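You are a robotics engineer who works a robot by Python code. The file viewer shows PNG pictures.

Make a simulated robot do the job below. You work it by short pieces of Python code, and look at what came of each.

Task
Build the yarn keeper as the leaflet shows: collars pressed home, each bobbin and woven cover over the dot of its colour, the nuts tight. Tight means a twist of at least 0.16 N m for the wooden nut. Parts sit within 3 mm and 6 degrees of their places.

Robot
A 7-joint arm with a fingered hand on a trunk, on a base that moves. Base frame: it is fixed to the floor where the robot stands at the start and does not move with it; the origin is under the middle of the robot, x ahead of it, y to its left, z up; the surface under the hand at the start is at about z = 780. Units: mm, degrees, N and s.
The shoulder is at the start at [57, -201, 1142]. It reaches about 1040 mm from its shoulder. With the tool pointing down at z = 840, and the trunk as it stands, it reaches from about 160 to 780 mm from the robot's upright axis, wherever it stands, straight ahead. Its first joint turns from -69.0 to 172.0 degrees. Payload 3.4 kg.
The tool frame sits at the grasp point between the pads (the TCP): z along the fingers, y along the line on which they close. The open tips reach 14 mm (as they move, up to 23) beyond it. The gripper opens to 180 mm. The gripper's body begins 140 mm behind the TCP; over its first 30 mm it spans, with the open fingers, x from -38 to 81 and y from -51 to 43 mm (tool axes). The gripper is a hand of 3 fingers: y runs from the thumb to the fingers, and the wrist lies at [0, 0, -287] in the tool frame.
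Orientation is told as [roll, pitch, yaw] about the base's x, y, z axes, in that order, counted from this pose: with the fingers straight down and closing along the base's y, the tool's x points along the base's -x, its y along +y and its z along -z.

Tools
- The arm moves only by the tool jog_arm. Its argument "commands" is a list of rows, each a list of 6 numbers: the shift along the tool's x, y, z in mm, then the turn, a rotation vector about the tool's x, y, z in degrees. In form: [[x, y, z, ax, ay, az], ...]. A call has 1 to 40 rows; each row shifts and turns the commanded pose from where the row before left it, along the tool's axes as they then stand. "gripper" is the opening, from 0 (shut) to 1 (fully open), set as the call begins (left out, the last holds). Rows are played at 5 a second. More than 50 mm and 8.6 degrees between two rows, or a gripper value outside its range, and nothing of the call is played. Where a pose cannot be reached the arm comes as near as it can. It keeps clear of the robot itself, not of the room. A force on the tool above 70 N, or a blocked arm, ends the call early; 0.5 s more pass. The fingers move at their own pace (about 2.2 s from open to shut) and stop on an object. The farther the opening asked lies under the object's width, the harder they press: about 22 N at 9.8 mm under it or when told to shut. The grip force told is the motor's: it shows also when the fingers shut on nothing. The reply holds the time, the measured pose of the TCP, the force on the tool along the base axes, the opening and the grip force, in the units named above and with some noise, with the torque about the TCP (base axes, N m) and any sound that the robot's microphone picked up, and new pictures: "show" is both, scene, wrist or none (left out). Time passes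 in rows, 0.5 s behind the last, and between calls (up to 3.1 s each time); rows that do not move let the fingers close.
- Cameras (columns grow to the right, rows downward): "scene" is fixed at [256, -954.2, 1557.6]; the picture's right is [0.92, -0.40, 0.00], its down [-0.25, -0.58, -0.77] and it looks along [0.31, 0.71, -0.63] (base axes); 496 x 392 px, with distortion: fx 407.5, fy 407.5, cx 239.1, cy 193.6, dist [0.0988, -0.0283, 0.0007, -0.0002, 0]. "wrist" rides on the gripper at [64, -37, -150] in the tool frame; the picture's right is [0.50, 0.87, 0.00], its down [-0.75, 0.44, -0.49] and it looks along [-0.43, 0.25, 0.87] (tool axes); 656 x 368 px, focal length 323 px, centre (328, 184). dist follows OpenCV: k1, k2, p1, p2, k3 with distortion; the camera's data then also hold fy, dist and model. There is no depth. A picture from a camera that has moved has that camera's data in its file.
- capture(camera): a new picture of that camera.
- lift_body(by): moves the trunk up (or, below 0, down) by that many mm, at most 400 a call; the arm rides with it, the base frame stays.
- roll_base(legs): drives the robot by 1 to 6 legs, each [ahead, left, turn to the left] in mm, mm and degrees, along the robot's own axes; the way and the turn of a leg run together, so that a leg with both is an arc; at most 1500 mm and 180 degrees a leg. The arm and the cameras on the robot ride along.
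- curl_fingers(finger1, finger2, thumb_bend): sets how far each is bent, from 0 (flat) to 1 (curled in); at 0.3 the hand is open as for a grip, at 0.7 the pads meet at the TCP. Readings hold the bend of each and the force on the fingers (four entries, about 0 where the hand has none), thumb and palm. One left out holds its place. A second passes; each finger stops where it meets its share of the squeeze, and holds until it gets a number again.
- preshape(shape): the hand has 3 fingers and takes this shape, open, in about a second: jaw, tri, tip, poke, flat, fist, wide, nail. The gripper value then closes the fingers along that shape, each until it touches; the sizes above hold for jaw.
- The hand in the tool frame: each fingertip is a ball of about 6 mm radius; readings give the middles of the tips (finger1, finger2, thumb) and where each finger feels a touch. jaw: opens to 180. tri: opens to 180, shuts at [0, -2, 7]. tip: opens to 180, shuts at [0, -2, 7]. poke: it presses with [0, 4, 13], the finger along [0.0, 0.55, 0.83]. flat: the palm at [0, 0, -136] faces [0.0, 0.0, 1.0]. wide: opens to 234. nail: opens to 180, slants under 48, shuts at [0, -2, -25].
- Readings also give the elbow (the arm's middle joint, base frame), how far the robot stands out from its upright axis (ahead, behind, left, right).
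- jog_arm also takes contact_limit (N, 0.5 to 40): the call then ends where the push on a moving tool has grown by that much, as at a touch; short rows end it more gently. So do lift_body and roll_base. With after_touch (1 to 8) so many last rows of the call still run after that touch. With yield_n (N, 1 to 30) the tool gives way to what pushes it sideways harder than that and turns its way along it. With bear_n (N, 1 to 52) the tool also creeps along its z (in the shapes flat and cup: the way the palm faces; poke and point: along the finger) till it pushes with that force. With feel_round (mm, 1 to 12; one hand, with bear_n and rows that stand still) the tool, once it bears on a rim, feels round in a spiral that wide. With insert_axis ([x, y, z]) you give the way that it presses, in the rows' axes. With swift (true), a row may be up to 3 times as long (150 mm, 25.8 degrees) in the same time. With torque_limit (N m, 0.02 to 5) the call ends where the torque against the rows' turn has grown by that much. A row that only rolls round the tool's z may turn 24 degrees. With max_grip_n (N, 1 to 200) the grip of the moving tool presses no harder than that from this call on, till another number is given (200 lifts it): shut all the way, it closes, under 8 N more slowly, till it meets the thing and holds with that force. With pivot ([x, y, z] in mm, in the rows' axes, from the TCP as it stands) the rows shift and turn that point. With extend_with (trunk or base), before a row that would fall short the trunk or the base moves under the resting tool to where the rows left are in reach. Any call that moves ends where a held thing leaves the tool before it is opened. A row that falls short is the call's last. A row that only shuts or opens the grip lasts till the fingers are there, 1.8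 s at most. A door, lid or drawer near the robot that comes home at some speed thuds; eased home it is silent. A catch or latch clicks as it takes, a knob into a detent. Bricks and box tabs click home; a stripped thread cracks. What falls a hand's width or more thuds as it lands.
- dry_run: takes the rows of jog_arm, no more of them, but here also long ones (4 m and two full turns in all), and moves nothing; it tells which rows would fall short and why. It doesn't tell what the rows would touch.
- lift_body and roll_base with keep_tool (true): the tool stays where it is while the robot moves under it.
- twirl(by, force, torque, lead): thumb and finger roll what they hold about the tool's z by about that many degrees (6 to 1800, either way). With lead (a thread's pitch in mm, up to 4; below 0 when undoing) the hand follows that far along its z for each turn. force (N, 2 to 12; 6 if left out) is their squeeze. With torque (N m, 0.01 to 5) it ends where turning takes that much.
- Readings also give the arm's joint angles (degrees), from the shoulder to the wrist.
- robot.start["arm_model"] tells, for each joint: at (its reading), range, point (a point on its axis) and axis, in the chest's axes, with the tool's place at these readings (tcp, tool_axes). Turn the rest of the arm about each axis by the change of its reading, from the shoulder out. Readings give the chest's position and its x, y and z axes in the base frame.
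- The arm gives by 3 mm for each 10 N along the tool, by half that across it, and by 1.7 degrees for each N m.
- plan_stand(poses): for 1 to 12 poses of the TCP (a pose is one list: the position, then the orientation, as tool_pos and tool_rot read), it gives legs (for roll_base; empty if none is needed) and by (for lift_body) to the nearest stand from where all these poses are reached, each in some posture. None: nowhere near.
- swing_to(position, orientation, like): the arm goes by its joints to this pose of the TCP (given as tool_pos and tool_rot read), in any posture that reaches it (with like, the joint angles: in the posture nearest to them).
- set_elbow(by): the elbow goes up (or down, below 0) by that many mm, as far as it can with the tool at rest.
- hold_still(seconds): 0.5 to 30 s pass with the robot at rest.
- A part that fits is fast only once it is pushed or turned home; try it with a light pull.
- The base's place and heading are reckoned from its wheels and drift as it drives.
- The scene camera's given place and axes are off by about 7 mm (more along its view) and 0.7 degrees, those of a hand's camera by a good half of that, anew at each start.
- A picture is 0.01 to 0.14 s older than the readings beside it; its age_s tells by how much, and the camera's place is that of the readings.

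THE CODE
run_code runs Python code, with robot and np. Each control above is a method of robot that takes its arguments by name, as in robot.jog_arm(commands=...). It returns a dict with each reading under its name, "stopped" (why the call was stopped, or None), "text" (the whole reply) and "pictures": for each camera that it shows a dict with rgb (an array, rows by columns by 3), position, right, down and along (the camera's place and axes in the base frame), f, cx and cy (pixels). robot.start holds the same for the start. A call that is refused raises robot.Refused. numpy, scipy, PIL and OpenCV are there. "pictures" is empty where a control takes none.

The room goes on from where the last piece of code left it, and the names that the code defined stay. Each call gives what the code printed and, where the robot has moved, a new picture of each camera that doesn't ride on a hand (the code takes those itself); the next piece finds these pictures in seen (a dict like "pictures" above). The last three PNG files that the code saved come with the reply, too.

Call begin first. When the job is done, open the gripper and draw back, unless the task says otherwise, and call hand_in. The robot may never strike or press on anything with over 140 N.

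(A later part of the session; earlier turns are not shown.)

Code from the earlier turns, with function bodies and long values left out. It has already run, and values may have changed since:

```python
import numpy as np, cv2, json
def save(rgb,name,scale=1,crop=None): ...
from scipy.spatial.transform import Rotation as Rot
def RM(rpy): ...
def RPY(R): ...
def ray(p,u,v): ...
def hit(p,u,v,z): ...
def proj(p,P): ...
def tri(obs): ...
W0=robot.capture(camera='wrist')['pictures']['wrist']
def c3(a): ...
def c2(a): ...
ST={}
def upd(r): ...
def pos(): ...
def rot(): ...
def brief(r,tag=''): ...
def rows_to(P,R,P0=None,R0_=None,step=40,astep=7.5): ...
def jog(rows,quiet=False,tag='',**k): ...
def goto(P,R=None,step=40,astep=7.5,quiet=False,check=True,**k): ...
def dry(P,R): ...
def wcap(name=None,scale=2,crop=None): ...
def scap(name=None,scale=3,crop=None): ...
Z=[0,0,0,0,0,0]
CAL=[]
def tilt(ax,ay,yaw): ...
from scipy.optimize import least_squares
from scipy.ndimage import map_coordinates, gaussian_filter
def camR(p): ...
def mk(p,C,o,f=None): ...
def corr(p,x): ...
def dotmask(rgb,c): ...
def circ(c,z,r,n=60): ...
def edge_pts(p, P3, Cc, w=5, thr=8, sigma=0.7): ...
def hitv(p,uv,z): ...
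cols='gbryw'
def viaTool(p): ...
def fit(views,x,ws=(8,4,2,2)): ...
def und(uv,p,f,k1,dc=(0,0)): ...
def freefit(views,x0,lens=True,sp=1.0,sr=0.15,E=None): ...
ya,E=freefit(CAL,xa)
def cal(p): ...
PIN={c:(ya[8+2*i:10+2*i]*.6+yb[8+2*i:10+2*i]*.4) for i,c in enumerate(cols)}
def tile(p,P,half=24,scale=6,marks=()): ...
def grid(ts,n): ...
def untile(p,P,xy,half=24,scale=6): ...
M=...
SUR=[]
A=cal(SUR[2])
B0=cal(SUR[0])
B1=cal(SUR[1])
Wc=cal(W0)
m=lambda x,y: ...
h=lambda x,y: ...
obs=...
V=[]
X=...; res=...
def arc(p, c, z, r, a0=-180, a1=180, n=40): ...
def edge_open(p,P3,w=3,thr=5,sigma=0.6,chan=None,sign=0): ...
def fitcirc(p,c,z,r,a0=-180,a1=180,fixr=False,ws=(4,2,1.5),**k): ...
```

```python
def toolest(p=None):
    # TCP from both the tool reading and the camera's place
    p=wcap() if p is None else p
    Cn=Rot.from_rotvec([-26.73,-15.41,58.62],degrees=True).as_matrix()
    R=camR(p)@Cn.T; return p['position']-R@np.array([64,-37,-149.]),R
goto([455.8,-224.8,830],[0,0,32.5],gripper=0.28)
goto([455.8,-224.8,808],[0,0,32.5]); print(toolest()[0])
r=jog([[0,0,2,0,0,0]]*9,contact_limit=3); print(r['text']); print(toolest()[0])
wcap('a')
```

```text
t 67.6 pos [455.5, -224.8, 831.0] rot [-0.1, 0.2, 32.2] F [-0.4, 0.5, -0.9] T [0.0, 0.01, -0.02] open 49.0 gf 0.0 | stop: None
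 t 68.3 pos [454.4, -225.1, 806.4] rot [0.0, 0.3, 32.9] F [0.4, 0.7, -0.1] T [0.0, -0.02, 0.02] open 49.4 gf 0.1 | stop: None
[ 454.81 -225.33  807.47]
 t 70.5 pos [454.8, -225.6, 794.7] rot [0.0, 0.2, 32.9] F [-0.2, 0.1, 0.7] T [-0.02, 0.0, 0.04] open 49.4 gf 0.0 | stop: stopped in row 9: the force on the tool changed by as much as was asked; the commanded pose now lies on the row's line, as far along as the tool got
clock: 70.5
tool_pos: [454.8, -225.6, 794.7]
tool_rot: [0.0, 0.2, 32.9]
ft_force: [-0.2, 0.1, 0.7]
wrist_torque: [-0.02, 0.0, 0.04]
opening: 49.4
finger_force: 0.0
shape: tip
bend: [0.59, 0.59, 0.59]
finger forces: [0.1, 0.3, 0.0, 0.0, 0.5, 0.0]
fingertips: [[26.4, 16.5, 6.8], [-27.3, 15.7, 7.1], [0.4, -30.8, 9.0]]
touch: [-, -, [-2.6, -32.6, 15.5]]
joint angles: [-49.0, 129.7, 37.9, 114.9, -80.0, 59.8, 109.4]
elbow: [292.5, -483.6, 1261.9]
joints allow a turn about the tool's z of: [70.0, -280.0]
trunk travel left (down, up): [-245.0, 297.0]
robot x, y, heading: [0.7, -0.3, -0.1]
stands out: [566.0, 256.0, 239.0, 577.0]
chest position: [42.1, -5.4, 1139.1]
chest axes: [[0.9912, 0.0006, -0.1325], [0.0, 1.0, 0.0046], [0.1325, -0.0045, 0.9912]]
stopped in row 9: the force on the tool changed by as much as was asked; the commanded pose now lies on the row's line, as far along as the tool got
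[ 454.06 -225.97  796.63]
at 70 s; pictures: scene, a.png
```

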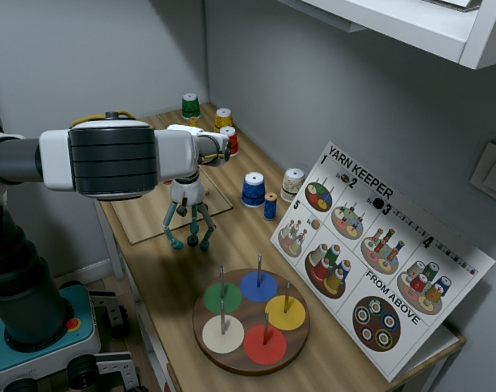

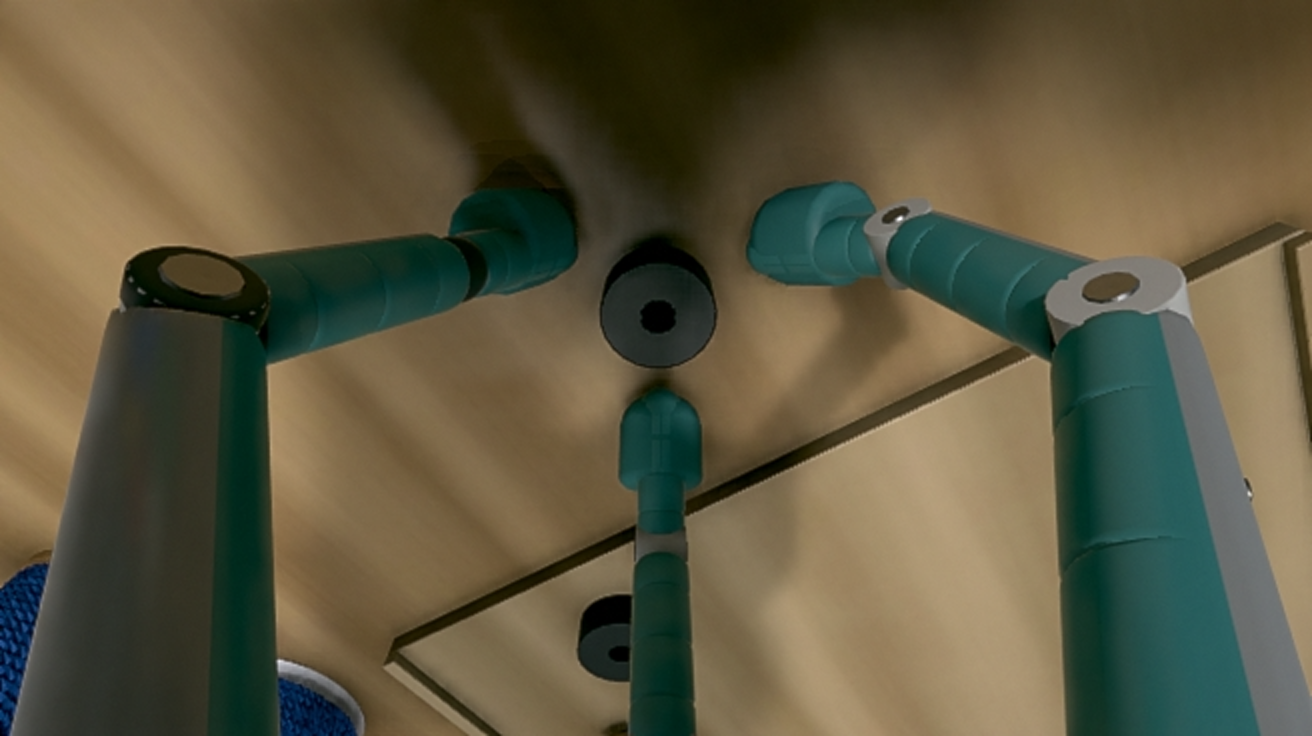

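```python
goto(pos()+[1.2,0.8,1.0])
r=jog([Z]*6,gripper=0,max_grip_n=14); print(r['text'])
pa=wcap()
r=jog([[0,0,-8,0,0,0]]*4+[[0,0,-30,0,0,0]]*2); print(r['text'])
pb=wcap()
save(np.hstack([pa['rgb'][90:230,250:410],pb['rgb'][90:230,250:410]]),'m.png',5)
```

```text
t 71.2 pos [455.8, -223.4, 795.0] rot [0.0, 0.3, 32.9] F [0.1, -0.3, 0.4] T [0.01, -0.01, -0.03] open 49.6 gf 0.0 | stop: None
 t 73.5 pos [455.8, -223.4, 795.0] rot [0.0, 0.3, 32.9] F [1.3, -0.2, -0.2] T [0.0, 0.01, 0.0] open 23.6 gf 13.6 | stop: None
clock: 73.5
tool_pos: [455.8, -223.4, 795.0]
tool_rot: [0.0, 0.3, 32.9]
ft_force: [1.3, -0.2, -0.2]
mean force: [-0.05, -0.05, 0.02]
wrist_torque: [0.0, 0.01, 0.0]
opening: 23.6
finger_force: 13.6
shape: tip
bend: [0.64, 0.65, 0.66]
finger forces: [13.8, 11.8, 0.0, 0.1, 13.2, 0.0]
fingertips: [[17.1, 11.3, 6.4], [-14.8, 8.7, 6.0], [1.0, -13.8, 6.1]]
touch: [[14.0, 9.7, 7.2], [-12.0, 8.8, 5.2], [0.3, -10.3, 5.9]]
joint angles: [-49.0, 130.0, 38.1, 114.7, -79.7, 59.8, 109.5]
elbow: [292.9, -482.0, 1260.8]
joints allow a turn about the tool's z of: [70.0, -280.0]
trunk travel left (down, up): [-245.0, 297.0]
robot x, y, heading: [0.7, -0.3, -0.1]
stands out: [567.0, 256.0, 239.0, 575.0]
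chest position: [42.3, -5.5, 1139.1]
chest axes: [[0.9912, 0.0006, -0.1326], [0.0, 1.0, 0.0046], [0.1326, -0.0046, 0.9912]]
 t 75.3 pos [455.7, -223.4, 886.2] rot [0.0, 0.2, 32.9] F [-0.2, 0.1, 0.4] T [0.01, -0.01, -0.02] open 22.2 gf 14.1 | stop: None
clock: 75.3
tool_pos: [455.7, -223.4, 886.2]
tool_rot: [0.0, 0.2, 32.9]
ft_force: [-0.2, 0.1, 0.4]
wrist_torque: [0.01, -0.01, -0.02]
opening: 22.2
finger_force: 14.1
shape: tip
bend: [0.64, 0.65, 0.66]
finger forces: [14.6, 12.0, 0.0, 0.0, 12.6, 0.0]
fingertips: [[17.8, 11.4, 7.1], [-15.1, 10.0, 6.2], [0.6, -12.9, 7.3]]
touch: [[15.9, 8.9, 7.0], [-12.7, 9.0, 7.0], [1.0, -9.4, 6.7]]
joint angles: [-38.6, 127.7, 40.9, 115.5, -71.4, 69.8, 105.8]
elbow: [262.1, -491.9, 1293.0]
joints allow a turn about the tool's z of: [80.0, -280.0]
trunk travel left (down, up): [-245.0, 297.0]
robot x, y, heading: [0.7, -0.3, -0.1]
stands out: [563.0, 256.0, 239.0, 585.0]
chest position: [43.5, -5.4, 1136.6]
chest axes: [[0.9909, 0.0007, -0.1347], [-0.0001, 1.0, 0.0047], [0.1347, -0.0046, 0.9909]]
at 75 s; pictures: scene, m.png
```

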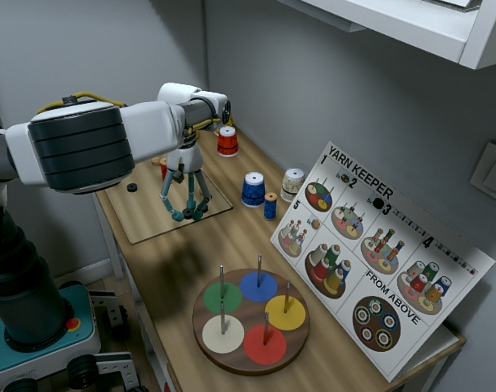

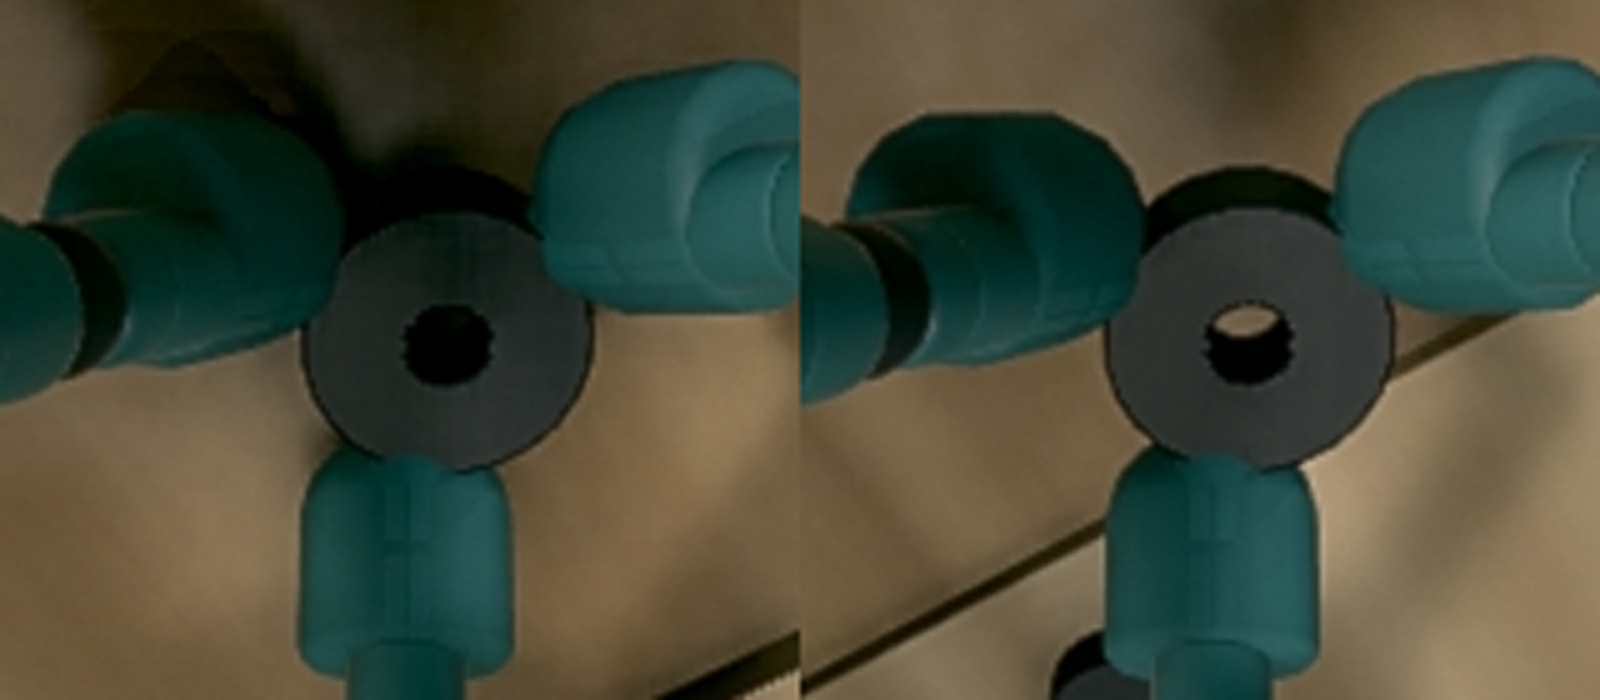

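```python
TOBS=[(j,i,np.array(untile(cal(CAL[j]),[*PIN[c],900],M[j][i]))) for j in M for i,c in enumerate(cols) if M[j][i]]
E0=E
Cn=Rot.from_rotvec([-26.73,-15.41,58.62],degrees=True).as_matrix()
def raw(p):
    b=viaTool(p); C=Rot.from_matrix([camR(p),camR(b)]).mean().as_matrix()
    return mk(p,C,0.5*np.array(p['position'])+0.5*b['position'])
order={'g':0,'w':1,'r':2,'y':3,'b':4}
def pins_of(cx,cy,a,R): return np.array([[cx+R*np.cos(np.radians(a+72*order[c])),cy+R*np.sin(np.radians(a+72*order[c]))] for c in cols])
RV=[raw(p) for p in CAL]
def view2(y,j):
    q=corr(RV[j],y[:6]); d=y[16+6*j:22+6*j]; D=Rot.from_rotvec(d[3:],degrees=True).as_matrix(); tp=RV[j]['tp']
    q=mk(q,D@camR(q),tp+D@(q['position']-tp)+d[:3],y[13]); q['cx']=328+y[14];q['cy']=184+y[15]; return q
def f2(y):
    o=[];pp=pins_of(*y[9:13])
    Q=[view2(y,j) for j in range(len(RV))]
    for j,q in enumerate(Q):
        for i in range(5):
            if len(E0[j][i]):
                r=np.linalg.norm(hitv(q,E0[j][i],y[6])[:,:2]-pp[i],axis=1)-y[7]
                o.append(np.sign(r)*np.sqrt(2*np.log1p((r/0.2)**2/2))*0.6)
    for j,i,uv in TOBS: o.append((proj(Q[j],[*pp[i],y[8]])[0]-uv)/0.3)
    d=y[16:].reshape(-1,6); o+=[d[:,:3].ravel()/0.6,d[:,3:].ravel()/0.08,y[:6]/[4,4,4,.5,.5,.5],y[14:16]/2]
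    return np.concatenate(o)
y=np.concatenate([ya[:6],[806.7,42.3,907.5,495,-495.8,122.5,72.6,328,0,0],np.zeros(6*len(RV))])
s=least_squares(f2,y,x_scale='jac'); Y=s.x; print(s.cost,Y[:16]); print(Y[16:].reshape(-1,6).std(0))
print(np.sqrt(np.diag(np.linalg.inv(s.jac.T@s.jac)))[:16])
pp=pins_of(*Y[9:13]); print(pp)
print(np.array([proj(view2(Y,j),[*pp[i],Y[8]])[0]-uv for j,i,uv in TOBS]).T)
```

```text
348.5669653866922 [  -2.01    2.91    5.98   -0.01    0.15   -0.05  804.32   42.8   907.39  495.23 -495.79  122.62   73.76  323.21   -0.42   -0.92]
[0.39 0.3  0.57 0.04 0.03 0.04]
[0.48 0.8  1.56 0.05 0.12 0.21 1.96 0.23 1.69 0.21 0.21 0.24 0.4  0.46 0.18 0.35]
[[ 455.47 -433.66]
 [ 542.03 -438.77]
 [ 490.89 -569.42]
 [ 563.92 -522.67]
 [ 423.86 -514.41]]
[[-0.53 -0.29  0.07  0.11  0.16  0.17  0.06 -0.15 -0.3   0.06 -0.23  0.28 -0.48  0.02 -0.08  0.09  0.21  0.07 -0.32 -0.16  0.21  0.08 -0.19 -0.02]
 [ 0.11  0.33 -0.38  0.04  0.46 -0.28 -0.06 -0.27  0.11  0.28  0.11 -0.17  0.07 -0.36 -0.28 -0.28  0.32 -0.03 -0.22 -0.44  1.14  0.27  0.63 -0.39]]
at 75 s; pictures: none, as the robot has not moved
```

```python
def cal(p):
    q=corr(raw(p),Y[:6]); q['f']=Y[13]; q['cx']=328+Y[14]; q['cy']=184+Y[15]
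    te,Re=toolest(p); q['te']=0.5*(te+p['tp']); q['Re']=Rot.from_matrix([Re,p['tR']]).mean().as_matrix(); return q
PIN={c:pp[i] for i,c in enumerate(cols)}; ZB=Y[6]; ZT=Y[8]; RD=Y[7]; CB=Y[9:11].copy()
X,res=tri([(cal(p),*xy) for p,xy in zip(V,[proj(cal(p),[455.77,-224.91,792.76])[0] for p in V])]) 
for p in V:
    q=cal(p); print(fitcirc(q,[455.7,-224.7],792,14.7,-100,100),fitcirc(q,[455.7,-224.7],780,14.7,100,260,ws=(2,1.5)))
for p in (pa,pb):
    q=cal(p); z=q['te'][2]-3.5
    a=fitcirc(q,q['te'][:2]+[-1,3],z,4.5,ws=(4,2,1.5),sign=1,a0=-100,a1=100); print(q['te'],a,a[0][:2]-q['te'][:2])
    print(fitcirc(q,a[0],z,15,ws=(2,1.5),sign=1,a0=-110,a1=110))
goto([*pos()[:2],965],quiet=True)
goto([*PIN['g'],960],[0,0,32.5]); upd(robot.hold_still(seconds=0.6)); p=wcap('a')
```

```text
(array([ 455.83, -224.64,   14.92]), np.float64(0.07), 40) (array([ 455.82, -224.47,   15.08]), np.float64(0.07), 40)
(array([ 455.68, -224.52,   14.83]), np.float64(0.05), 40) (array([ 455.68, -224.43,   14.79]), np.float64(0.06), 40)
(array([ 456.21, -224.9 ,   14.82]), np.float64(0.04), 40) (array([ 455.62, -224.49,   15.2 ]), np.float64(0.06), 35)
(array([ 455.66, -225.01,   14.92]), np.float64(0.08), 40) (array([ 455.27, -225.04,   14.84]), np.float64(0.04), 40)
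[ 456.41 -223.51  795.89] (array([ 453.45, -220.13,    4.45]), np.float64(0.09), 40) [-2.96  3.38]
(array([ 453.49, -220.14,   15.01]), np.float64(0.14), 35)
[ 456.53 -223.08  886.72] (array([ 453.39, -219.57,    4.23]), np.float64(0.08), 40) [-3.14  3.52]
(array([ 453.31, -219.73,   14.92]), np.float64(0.1), 33)
 t 78.1 pos [453.1, -434.4, 959.8] rot [-0.3, 0.2, 32.3] F [-0.7, 0.3, -0.5] T [0.01, -0.01, 0.0] open 21.0 gf 13.9 | stop: None
at 79 s; pictures: scene, a.png
```

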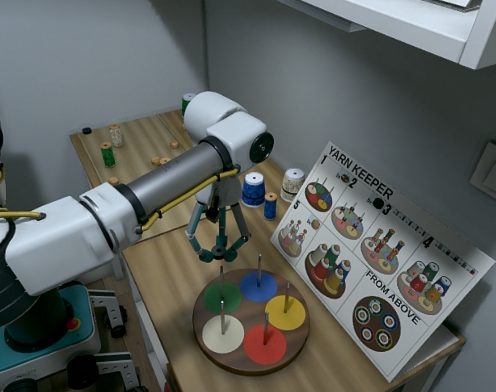

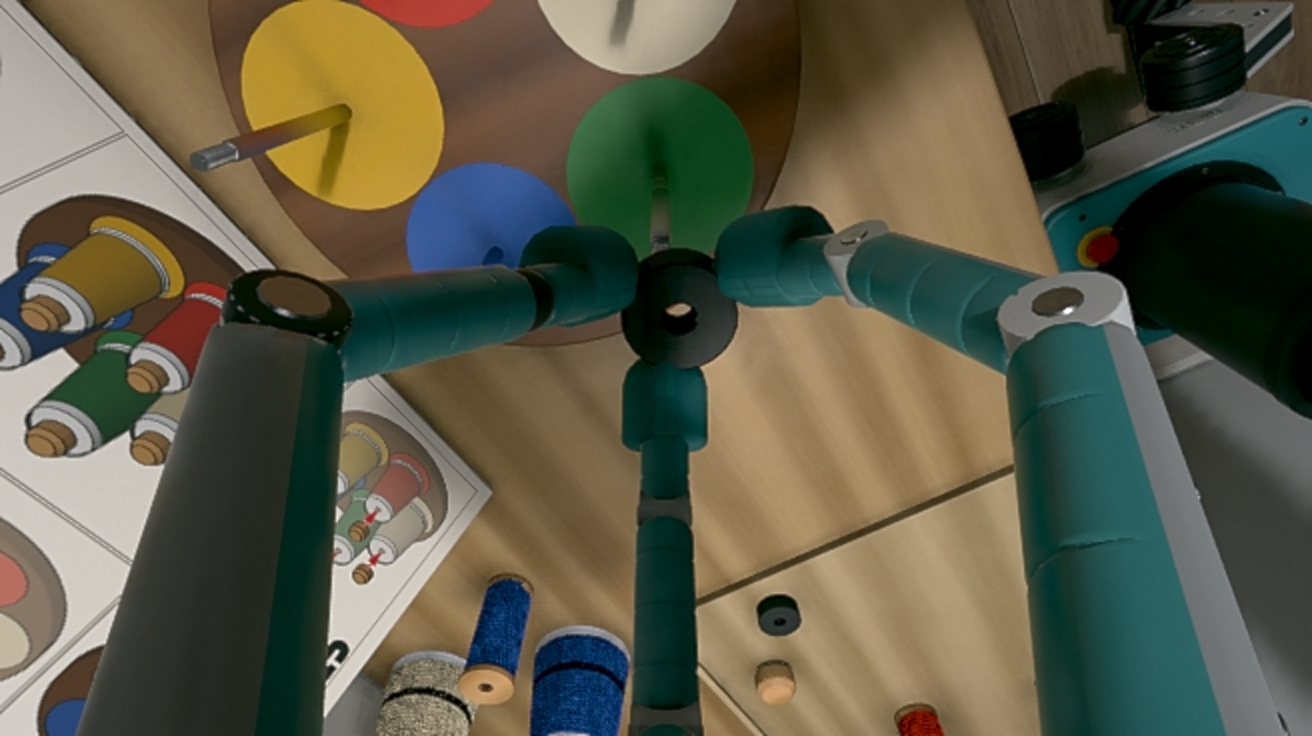

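```python
def isdot(v,c):
    H,S,Vv=cv2.cvtColor(np.clip(v,0,255).astype(np.uint8)[None],cv2.COLOR_RGB2HSV)[0].astype(int).T
    return {'g':(H>45)&(H<80)&(S>70),'b':(H>100)&(H<125)&(S>90),'r':((H<6)|(H>172))&(S>150),'y':(H>19)&(H<33)&(S>160),'w':(H>12)&(H<40)&(S<95)&(Vv>70),
            'wood':((H<19)|(H>165))&(S>35)&(Vv<175)}[c]
def dot_edges(q,c,cen,w,z=None,r=None):
    z=ZB if z is None else z; r=RD if r is None else r
    e=edge_pts(q,circ(cen,z,r,90),None,w=w)
    if not len(e): return e
    u=proj(q,[*cen,z])[0]; n=e-u; n/=np.linalg.norm(n,axis=1)[:,None]
    sm=lambda P:np.stack([map_coordinates(q['rgb'][...,k].astype(float),[P[:,1],P[:,0]],order=1,mode='nearest') for k in range(3)],1)
    return e[isdot(sm(e-2.5*n),c)&isdot(sm(e+2.5*n),'wood')]
def locbase(q,ws=(6,3,2),prior=(3,3,1.5,0.5),x0=None,show=None):
    x=np.zeros(4) if x0 is None else np.array(x0,float); xi=x.copy()
    def P(x):
        a=np.radians(x[3]); Rr=np.array([[np.cos(a),-np.sin(a)],[np.sin(a),np.cos(a)]])
        return {c:CB+x[:2]+Rr@(PIN[c]-CB) for c in cols}
    for w in ws:
        pc=P(x); Ee={c:dot_edges(q,c,pc[c],w,ZB+x[2]) for c in cols}
        def f(x):
            pc=P(x); o=[np.linalg.norm(hitv(q,Ee[c],ZB+x[2])[:,:2]-pc[c],axis=1)-RD for c in cols if len(Ee[c])]
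            return np.concatenate(o+[(x-xi)/np.array(prior)*0.5])
        s=least_squares(f,x,loss='cauchy',f_scale=0.4); x=s.x
    n={c:len(Ee[c]) for c in cols}
    return P(x),x,n,np.round(np.median(np.abs(s.fun)),2)
def held_collar(q,dz=3.5,g=(0,0)):
    z=q['te'][2]-dz
    best=None
    im=gaussian_filter(q['rgb'].astype(float).mean(2),0.8)
    # coarse: dark lower half of the hole against the grey top
    for dx in np.arange(-8,8.1,.75):
        for dy in np.arange(-8,8.1,.75):
            c=q['te'][:2]+[dx,dy]
            a=proj(q,arc(q,c,z,3.4,-95,95,14));b=proj(q,arc(q,c,z,5.6,-95,95,14));d=proj(q,arc(q,c,z,11,-180,180,24))
            v=lambda U:map_coordinates(im,[U[:,1],U[:,0]],order=1)
            sc=np.mean(np.minimum(v(b),np.median(v(d))+3)-v(a))-0.3*np.std(v(d))
            if best is None or sc>best[0]: best=(sc,c)
    a=fitcirc(q,best[1],z,4.4,ws=(2,1.5),sign=1,a0=-100,a1=100,thr=2)
    b=fitcirc(q,a[0],z,14.9,ws=(2,1.5),a0=-110,a1=110,thr=4)
    return a,b,z
q=cal(p); pc,x,n,res=locbase(q); print(pc['g'],x,n,res)
a,b,z=held_collar(q); print(a,b,q['te'],a[0][:2]-q['te'][:2])
save(tile(q,[*a[0][:2],z],60,7,[(circ(a[0],z,4.4,20),(255,0,255)),(circ(a[0],z,15,40),(255,0,255)),(circ(a[0],z-12,15,40),(255,255,0)),(circ(pc['g'],ZT,3,12),(0,255,255)),(circ(pc['g'],ZB,3.5,12),(0,255,255))]),'m.png')
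```

```text
[ 454.32 -433.57] [-1.13  0.09  0.94  0.01] {'g': 37, 'b': 34, 'r': 14, 'y': 71, 'w': 29} 0.08
(array([ 460.57, -429.88,    4.92]), np.float64(0.15), 21) (array([ 461.53, -429.05,   13.81]), np.float64(0.07), 6) [ 453.6  -434.73  959.12] [6.98 4.86]
at 79 s; pictures: m.png
```

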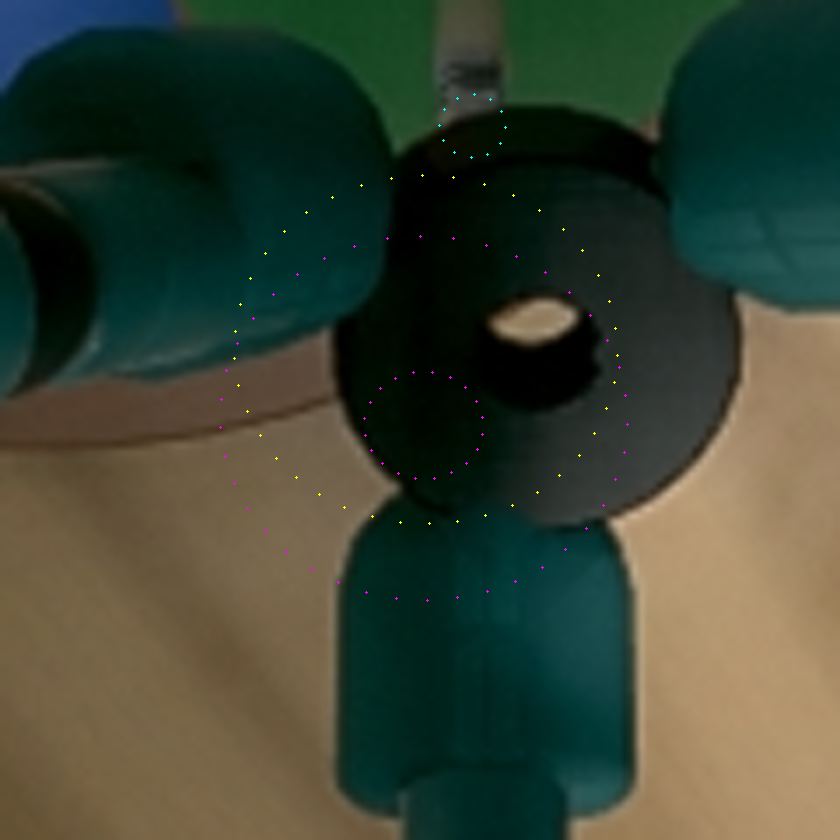

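```python
def samp(im,U): return np.stack([map_coordinates(im[...,k],[U[:,1],U[:,0]],order=1,mode='nearest') for k in range(im.shape[2])],1)
def isteal(v):
    H,S,Vv=cv2.cvtColor(np.clip(v,0,255).astype(np.uint8)[None],cv2.COLOR_RGB2HSV)[0].astype(int).T
    return (H>80)&(H<100)&(S>110)&(Vv>22)
def fitarcs(q,c,z,arcs,search=8,zprior=0.7,ws=(2.5,1.5,1.5),sign=1,chan=None,thr=8,noteal=True):
    # arcs: (dz, r, a0, a1[, sign]); returns centre xy, z, residual, n
    im=gaussian_filter(q['rgb'].astype(float),(0.8,0.8,0)); c=np.array(c[:2],float)
    ch=np.ones(3)/1.73 if chan is None else np.array(chan)
    if search:
        best=None
        offs=[np.array([dx,dy]) for dx in np.arange(-search,search+.1,.8) for dy in np.arange(-search,search+.1,.8)]
        for o in offs:
            sc=0
            for A in arcs:
                dz,r,a0,a1=A[:4]; sg=A[4] if len(A)>4 else sign; n=max(4,int(abs(a1-a0)/10))
                d=samp(im,proj(q,arc(q,c+o,z+dz,r+.9,a0,a1,n)))-samp(im,proj(q,arc(q,c+o,z+dz,r-.9,a0,a1,n)))
                g=np.linalg.norm(d,axis=1) if sg==0 else sg*(d@ch)
                sc+=np.sum(np.sqrt(np.clip(g,0,90)))
            if best is None or sc>best[0]: best=(sc,c+o)
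        c=best[1]
    x=np.array([c[0],c[1],z])
    for w in ws:
        Es=[]
        for A in arcs:
            dz,r,a0,a1=A[:4]; sg=A[4] if len(A)>4 else sign
            e=edge_open(q,arc(q,x,x[2]+dz,r,a0,a1,max(6,int(abs(a1-a0)/4))),w=w,thr=thr,sign=sg,chan=chan)
            if len(e) and noteal:
                u=proj(q,[x[0],x[1],x[2]+dz])[0]; n=e-u; n/=np.linalg.norm(n,axis=1)[:,None]
                e=e[~isteal(samp(im,e-2*n))]
            Es.append(e)
        def f(x): return np.concatenate([np.linalg.norm(hitv(q,e,x[2]+A[0])[:,:2]-x[:2],axis=1)-A[1] for e,A in zip(Es,arcs) if len(e)]+[[(x[2]-z)/zprior*0.3]])
        s=least_squares(f,x,loss='cauchy',f_scale=0.25); x=s.x
    return x,np.round(np.median(np.abs(s.fun)),2),[len(e) for e in Es]
COL_ARCS=[(0,14.9,-95,-25),(0,14.9,25,95),(-12,14.9,150,210)]
def held_collar(q,dz=3.5): return fitarcs(q,q['te'],q['te'][2]-dz,COL_ARCS)
def show_collar(q,x,extra=[],half=50,scale=6): return tile(q,x,half,scale,[(circ(x,x[2],4.4,20),(255,0,255)),(circ(x,x[2],15,40),(255,0,255)),(arc(q,x,x[2]-12,15,100,260,20),(255,255,0))]+extra)
ts=[]
for pp_ in (pa,pb,p):
    q=cal(pp_); a=held_collar(q); print(a,a[0]-q['te']); ts.append(show_collar(q,a[0],half=45,scale=5))
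save(grid(ts,3),'m.png')
```

```text
(array([ 453.42, -220.29,  792.69]), np.float64(0.08), [12, 17, 5]) [-2.99  3.22 -3.2 ]
(array([ 453.36, -219.66,  883.02]), np.float64(0.06), [13, 16, 15]) [-3.17  3.42 -3.7 ]
(array([ 450.72, -430.8 ,  954.92]), np.float64(0.03), [13, 17, 15]) [-2.88  3.93 -4.2 ]
at 79 s; pictures: m.png
```

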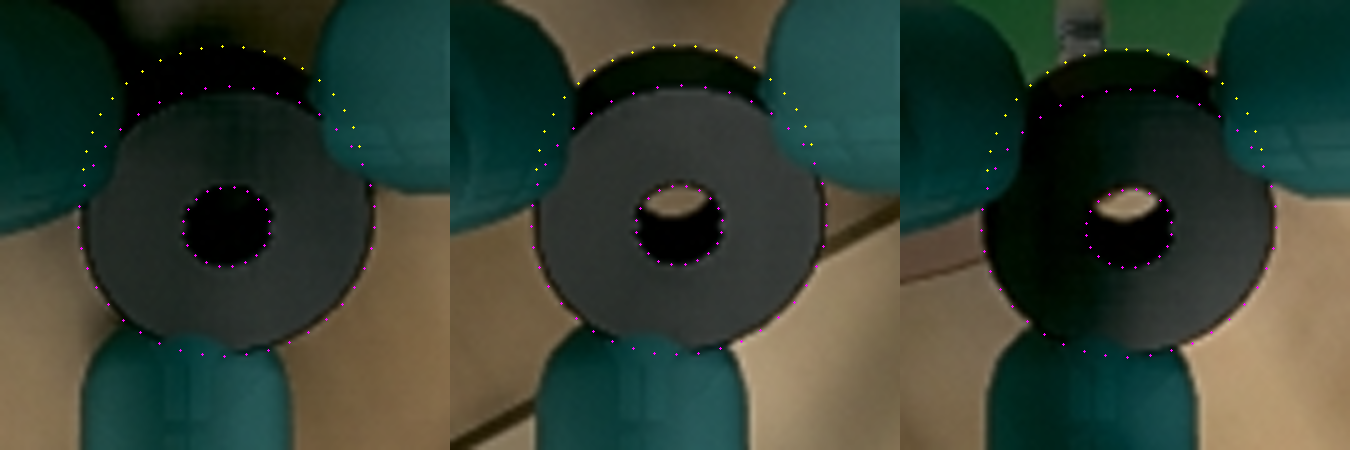

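```python
def shift(d,step=40,quiet=True,pad=0,**k):
    d=np.array(d,float); n=int(max(1,np.ceil(np.linalg.norm(d)/step))); v=rot().T@d/n
    return jog([[float(v[0]),float(v[1]),float(v[2]),0,0,0]]*n+[Z]*pad,quiet=quiet,**k)
def level(yaw=None):
    # turn the commanded pose so that the measured tool is upright
    q=cal(wcap()); R=q['Re']; yaw=RPY(R)[2] if yaw is None else yaw
    rv=Rot.from_matrix(R.T@RM([0,0,yaw])).as_rotvec(degrees=True)
    if np.linalg.norm(rv)>0.15: jog([[0,0,0]+[float(v) for v in rv]],quiet=True)
def still(s=0.5): return upd(robot.hold_still(seconds=s))
def servo(c,heldfn,ztarget,tol=0.35,nmax=5):
    # ztarget: height of the fitted feature above the pin top
    for i in range(nmax):
        still(); q=cal(wcap()); pc,x,n,res=locbase(q); a=heldfn(q)
        d=np.array([*(pc[c]-a[0][:2]),ZT+x[2]+ztarget-a[0][2]])
        print(' servo',d,'| base',x,sum(n.values()),res,'| held',a[0]-q['te'],a[1:],'te',q['te'],ST['opening'])
        if np.linalg.norm(d[:2])<tol and abs(d[2])<1.5: break
        if i<nmax-1: shift(d)
    return q,a,pc,d
level()
q,a,pc,d=servo('g',held_collar,12+5)
save(show_collar(q,a[0],[(circ(pc['g'],ZT,3,12),(0,255,255)),(circ(pc['g'],ZB,3.5,12),(0,255,255))],half=90,scale=5),'m.png')
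```

```text
servo [  3.43  -2.11 -30.2 ] | base [-0.97  0.07  0.22  0.  ] 187 0.09 | held [-2.83  4.06 -4.22] (np.float64(0.06), [13, 17, 15]) te [ 453.9  -435.54  959.03] 22.2
 servo [ 0.05 -0.09 -0.02] | base [-0.41 -0.31  0.53  0.05] 197 0.08 | held [-2.95  4.03 -4.18] (np.float64(0.05), [15, 17, 15]) te [ 457.91 -437.95  929.12] 22.2
at 81 s; pictures: scene, m.png
```

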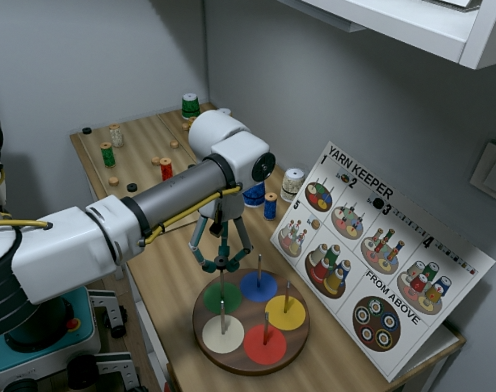

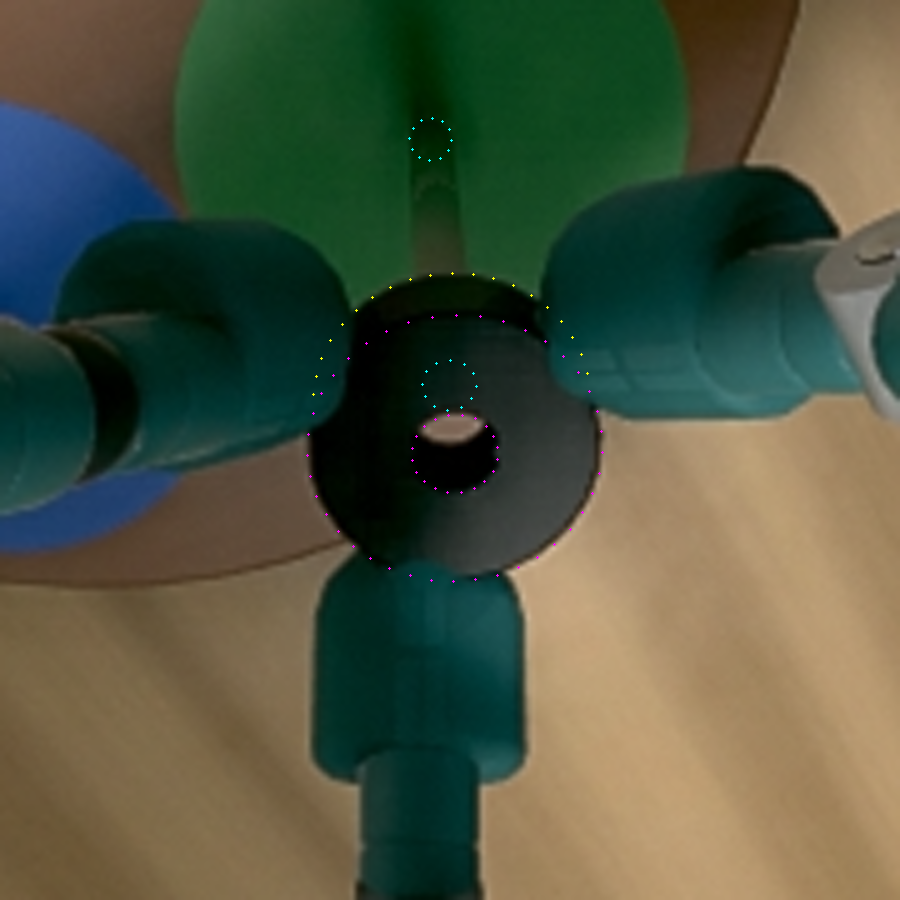

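```python
def look(c,heldfn=held_collar,name='m',half=90,scale=5):
    q=cal(wcap()); pc,x,n,res=locbase(q); a=heldfn(q)
    print(' look: pin-held',pc[c]-a[0][:2],'held z over base',a[0][2]-ZB-x[2],'| base',x,sum(n.values()),res,'| held',a[0]-q['te'],a[1:],'te',q['te'],ST['opening'])
    if name: save(show_collar(q,a[0],[(circ(pc[c],ZT+x[2],3,12),(0,255,255)),(circ(pc[c],ZB+x[2],3.5,12),(0,255,255))],half=half,scale=scale),name+'.png')
    return q,a,pc,x
r=shift([0,0,-30],step=2,contact_limit=4,quiet=False); print(still()['mean force'])
_=look('g')
```

```text
t 84.9 pos [457.7, -436.0, 900.1] rot [0.1, -0.4, 32.3] F [0.5, 2.2, 0.1] T [0.03, 0.0, -0.01] open 22.1 gf 13.9 | stop: None
[0.55, 1.06, 0.76]
 look: pin-held [ 0.04 -0.17] held z over base 90.66343085831146 | base [-0.52  0.76  1.34  0.07] 190 0.08 | held [-2.95  4.33 -4.04] (np.float64(0.06), [12, 17, 15]) te [ 457.79 -437.11  900.37] 22.2
at 85 s; pictures: scene, m.png
```

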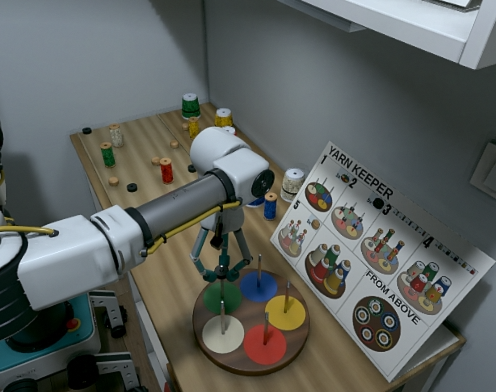

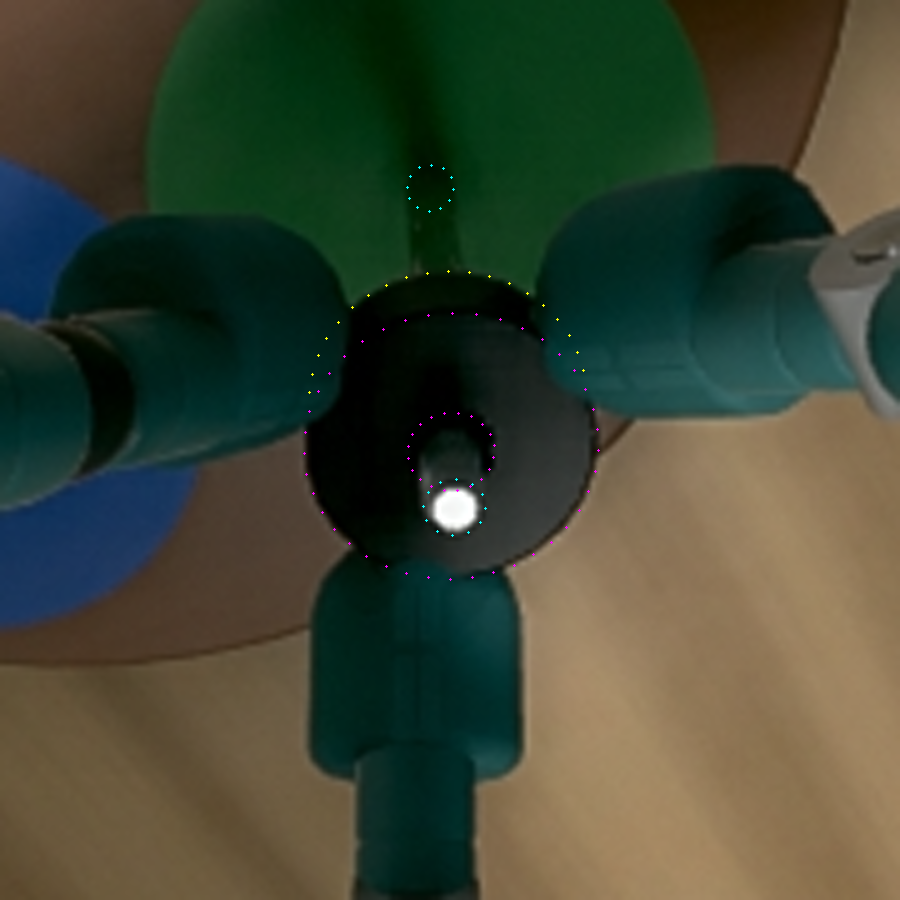

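```python
def mf(s=0.6): return np.array(still(s)['mean force'])
F=mf()
for i in range(4):
    r=shift([F[0]*0.2,F[1]*0.2,-18],step=3,contact_limit=4,quiet=False); F=mf(); print(F)
    _=look('g')
    if r['stopped']: break
```

```text
t 88.0 pos [457.4, -437.3, 880.5] rot [0.2, -0.4, 32.3] F [1.9, 2.2, 1.1] T [-0.02, -0.02, -0.05] open 22.6 gf 14.0 | stop: None
[1.61 1.26 0.45]
 look: pin-held [ 0.3  -0.58] held z over base 72.60376068972708 | base [-0.02 -0.11  0.39  0.05] 183 0.09 | held [-2.83  4.3  -3.78] (np.float64(0.06), [12, 16, 15]) te [ 457.91 -437.53  881.09] 22.8
 t 90.6 pos [457.7, -436.9, 862.8] rot [0.1, -0.3, 32.3] F [1.0, 1.0, -0.5] T [0.04, 0.03, -0.02] open 22.7 gf 14.2 | stop: None
[0.49 1.06 0.17]
 look: pin-held [-0.02 -0.17] held z over base 54.400566111408445 | base [-0.43  0.36  0.55  0.07] 170 0.07 | held [-3.06  4.08 -3.49] (np.float64(0.04), [12, 17, 6]) te [ 458.05 -437.26  862.76] 22.7
 t 93.2 pos [458.4, -436.4, 843.1] rot [0.1, -0.3, 32.3] F [-0.4, 0.3, -0.7] T [0.0, -0.01, 0.02] open 23.3 gf 14.0 | stop: None
[ 0.62  0.44 -0.36]
 look: pin-held [-0.02 -0.4 ] held z over base 36.58707640306377 | base [-0.34  0.52 -0.7   0.09] 169 0.07 | held [-2.99  3.89 -3.46] (np.float64(0.05), [13, 17, 1]) te [ 458.04 -436.69  843.66] 23.4
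 t 95.8 pos [459.1, -437.3, 824.6] rot [0.1, -0.3, 32.3] F [-0.3, 0.4, -0.6] T [0.04, -0.01, 0.02] open 23.1 gf 13.7 | stop: None
[-0.36  0.44 -0.26]
 look: pin-held [-0.6  -0.28] held z over base 18.328458267816114 | base [-0.03 -0.38 -0.94  0.02] 137 0.07 | held [-3.07  3.82 -3.37] (np.float64(0.06), [6, 17, 0]) te [ 459.09 -437.6   825.08] 23.0
at 96 s; pictures: scene, m.png
```

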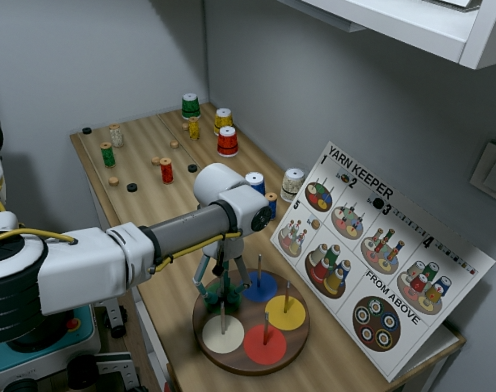

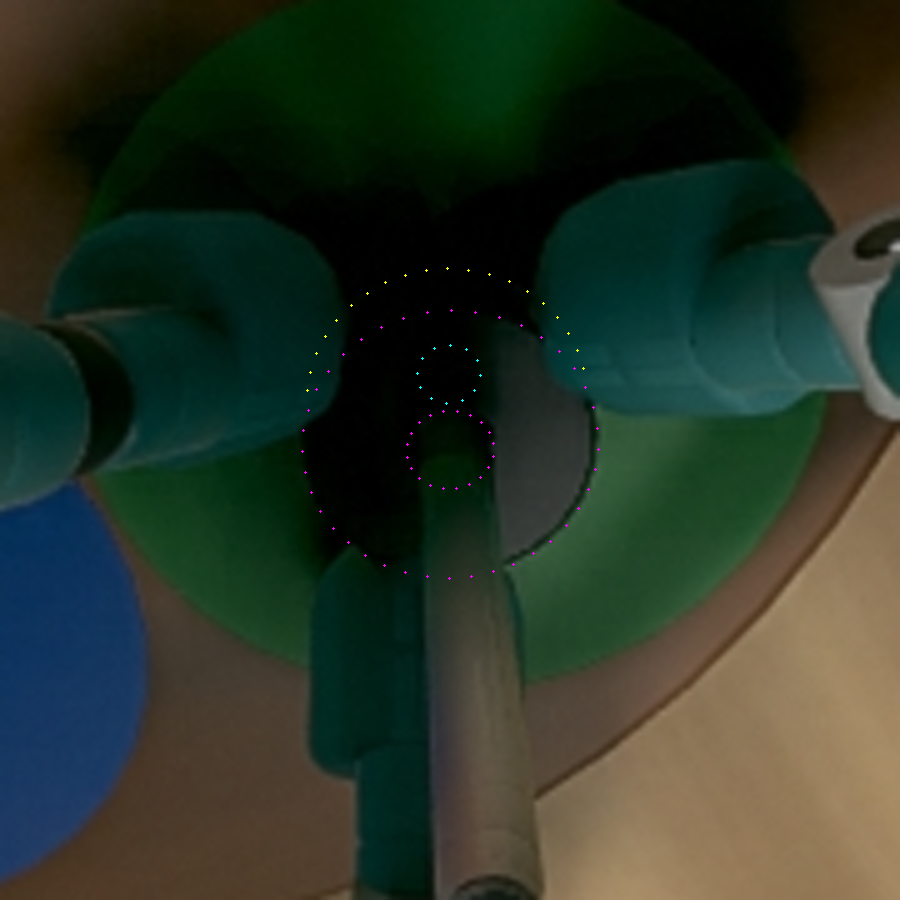

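```python
for i in range(9):
    r=shift([0,0,-1.2]); F=mf(0.5); q=cal(wcap()); a=held_collar(q)
    print(np.round(q['te'],1),F,a[0]-q['te'],ST['finger forces'],ST['fingertips'],[l for l in r['text'].split('\n') if 'sound' in l or 'click' in l or 'hear' in l])
    if F[2]>10: break
_=look('g'); print(r['text'])
```

```text
[ 457.8 -437.1  824.9] [0.45 0.44 0.33] [-3.    3.8  -3.22] [15.4, 12.7, 0.0, 0.0, 11.4, 0.0] [[16.8, 11.6, 6.5], [-15.1, 10.0, 6.2], [0.6, -12.9, 7.3]] []
[ 458.4 -437.2  823.1] [0.61 1.63 0.51] [-2.89  3.92 -3.32] [15.4, 13.1, 0.1, 0.0, 10.8, 0.1] [[16.8, 11.6, 6.5], [-15.1, 10.0, 6.2], [0.6, -12.9, 7.3]] []
[ 459.3 -437.9  822.7] [0.13 0.12 0.28] [-3.05  3.8  -3.38] [15.8, 12.5, 0.0, 0.0, 11.4, 0.1] [[16.8, 11.6, 6.5], [-15.1, 10.0, 6.2], [0.6, -12.9, 7.3]] []
[ 457.8 -437.4  820.9] [1.16 0.58 0.23] [-2.92  3.99 -3.38] [15.6, 12.8, 0.0, 0.0, 11.4, 0.1] [[16.8, 11.6, 6.5], [-15.1, 10.0, 6.2], [0.6, -12.9, 7.3]] []
[ 458.3 -436.9  820.4] [ 0.58  0.22 -0.33] [-2.97  3.83 -3.33] [15.5, 12.7, 0.0, 0.0, 11.4, 0.1] [[16.8, 11.6, 6.5], [-15.1, 10.0, 6.2], [0.6, -12.9, 7.3]] []
[ 457.9 -436.5  819.2] [-0.13 -0.05  0.  ] [-2.95  3.68 -3.26] [15.4, 12.4, 0.0, 0.0, 10.7, 0.0] [[16.8, 11.6, 6.5], [-15.1, 10.0, 6.2], [0.6, -12.9, 7.3]] []
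[ 457.  -437.5  818.1] [0.64 0.22 1.58] [-2.94  3.99 -3.24] [16.0, 12.9, 0.1, 0.0, 11.6, 0.1] [[16.8, 11.6, 6.5], [-15.1, 10.0, 6.2], [0.6, -12.9, 7.3]] []
[ 457.2 -437.3  818. ] [-0.55 -0.47  3.68] [-3.07  3.79 -3.14] [17.8, 12.3, 0.0, 0.0, 11.6, 0.1] [[16.8, 11.6, 6.5], [-15.1, 10.0, 6.2], [0.6, -12.9, 7.3]] []
[ 457.2 -437.4  817.9] [-0.73  0.27  5.24] [-2.99  4.03 -3.27] [18.9, 12.7, 0.0, 0.0, 12.4, 0.0] [[16.8, 11.6, 6.5], [-15.1, 10.0, 6.2], [0.6, -12.9, 7.3]] []
 look: pin-held [-0.15 -0.47] held z over base 10.421554469234477 | base [-1.32 -0.17 -0.14  0.07] 133 0.08 | held [-3.01  4.01 -3.25] (np.float64(0.05), [3, 17, 0]) te [ 457.23 -437.42  817.86] 22.8
clock: 107.7
tool_pos: [457.0, -436.6, 817.8]
tool_rot: [0.1, -0.1, 32.3]
ft_force: [-1.0, -0.4, 5.3]
wrist_torque: [-0.05, 0.13, 0.04]
opening: 22.8
finger_force: 14.3
shape: tip
bend: [0.64, 0.65, 0.66]
finger forces: [19.1, 12.7, 0.1, 0.0, 12.1, 0.0]
fingertips: [[16.8, 11.6, 6.5], [-15.1, 10.0, 6.2], [0.6, -12.9, 7.3]]
touch: [[14.5, 9.6, 8.3], [-12.8, 8.8, 6.6], [1.4, -9.9, 6.9]]
joint angles: [-31.9, 102.1, 26.7, 102.7, -83.7, 75.2, 76.3]
elbow: [141.0, -575.9, 1195.6]
joints allow a turn about the tool's z of: [90.0, -240.0]
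trunk travel left (down, up): [-250.0, 292.0]
robot x, y, heading: [0.7, -0.3, -0.1]
stands out: [526.0, 256.0, 239.0, 653.0]
chest position: [40.1, -5.8, 1141.6]
chest axes: [[0.9918, 0.0007, -0.1278], [0.0, 1.0, 0.0055], [0.1278, -0.0054, 0.9918]]
at 108 s; pictures: scene, m.png
```

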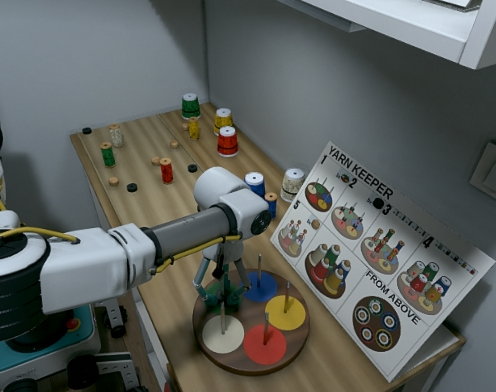

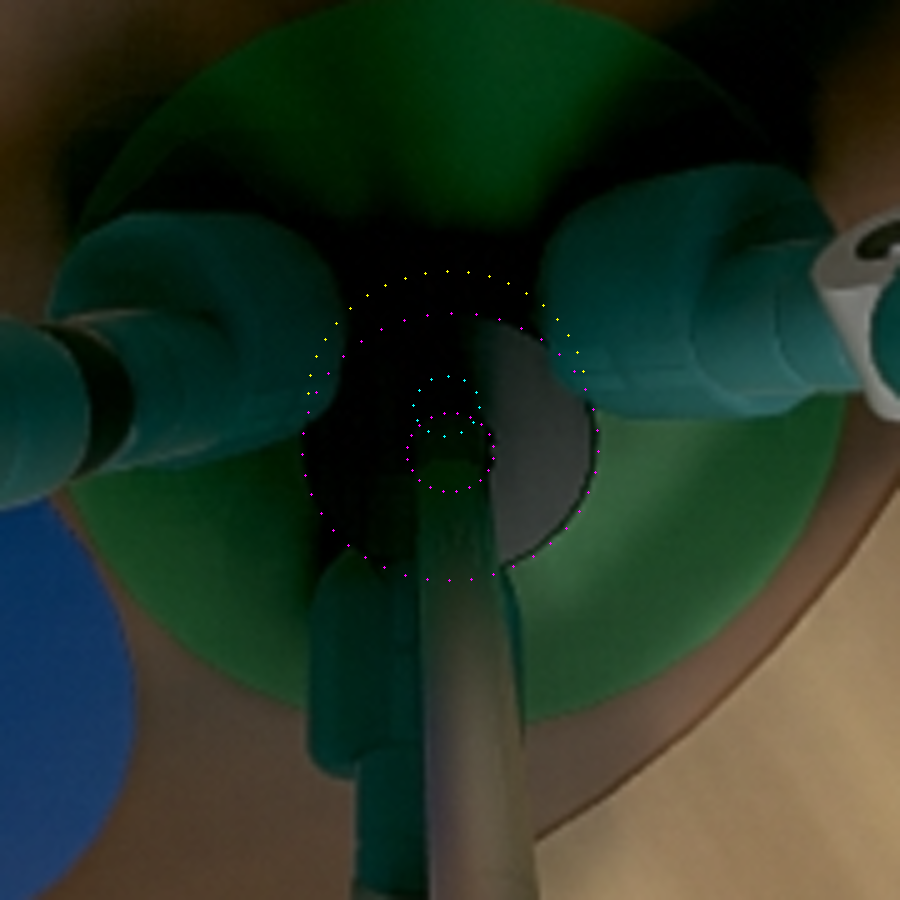

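```python
def te(): return cal(wcap())['te']
def extra(r): return [l for l in r['text'].split('\n') if not any(l.startswith(k) for k in ('clock','tool_','ft_','wrist_t','opening','finger','shape','bend','joint','elbow','trunk tr','robot x','stands','chest','mean force','touch:'))]
shift([0,0,3]); 
jog([Z]*5,gripper=0.26)
shift([-3,4,4]); print(te())
r=shift([0,0,-10],step=1,contact_limit=3,quiet=False); print(mf(),te(),ST['finger forces'],ST.get('touch'))
r=jog([Z]*8,bear_n=6); print(ST['mean force'],te(),ST['finger forces'],ST.get('touch'),ST['fingertips'])
shift([0,0,24],quiet=False); wcap('a',4,(228,70,428,230))
```

```text
t 111.0 pos [457.8, -437.9, 817.8] rot [0.1, -0.2, 32.3] F [-0.5, 1.1, -0.2] T [-0.02, -0.02, -0.02] open 49.3 gf 0.0 | stop: None
[ 454.66 -433.87  822.53]
 t 113.6 pos [454.6, -434.7, 816.5] rot [0.2, -0.2, 32.3] F [0.3, -0.5, -0.1] T [-0.03, -0.01, 0.03] open 38.4 gf 5.7 | stop: stopped in row 7: the force on the tool changed by as much as was asked; the commanded pose now lies on the row's line, as far along as the tool got
[ 0.67 -0.02  2.14] [ 455.68 -432.49  818.69] [2.0, 0.5, 0.1, 0.0, 0.2, 0.1] [[26.9, 11.5, 13.9], [-26.4, 14.1, 14.8], None]
 t 116.2 pos [455.0, -431.4, 818.8] rot [0.1, -0.1, 32.4] F [-1.2, 0.6, 7.6] T [-0.02, 0.18, 0.01] open 47.4 gf 0.2 | stop: None
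[0.24, -0.14, 5.42] [ 455.29 -432.29  819.39] [5.7, 0.0, 0.0, 0.1, 0.8, 0.0] [[28.6, 13.6, 13.9], None, [0.6, -32.4, 14.6]] [[27.0, 14.8, 7.2], [-26.5, 14.3, 7.5], [-0.3, -29.8, 6.6]]
 t 117.0 pos [455.4, -433.6, 839.9] rot [0.0, -0.3, 32.3] F [-1.7, 0.4, 0.1] T [0.02, -0.01, -0.01] open 46.8 gf 0.0 | stop: None
at 117 s; pictures: scene, a.png
```

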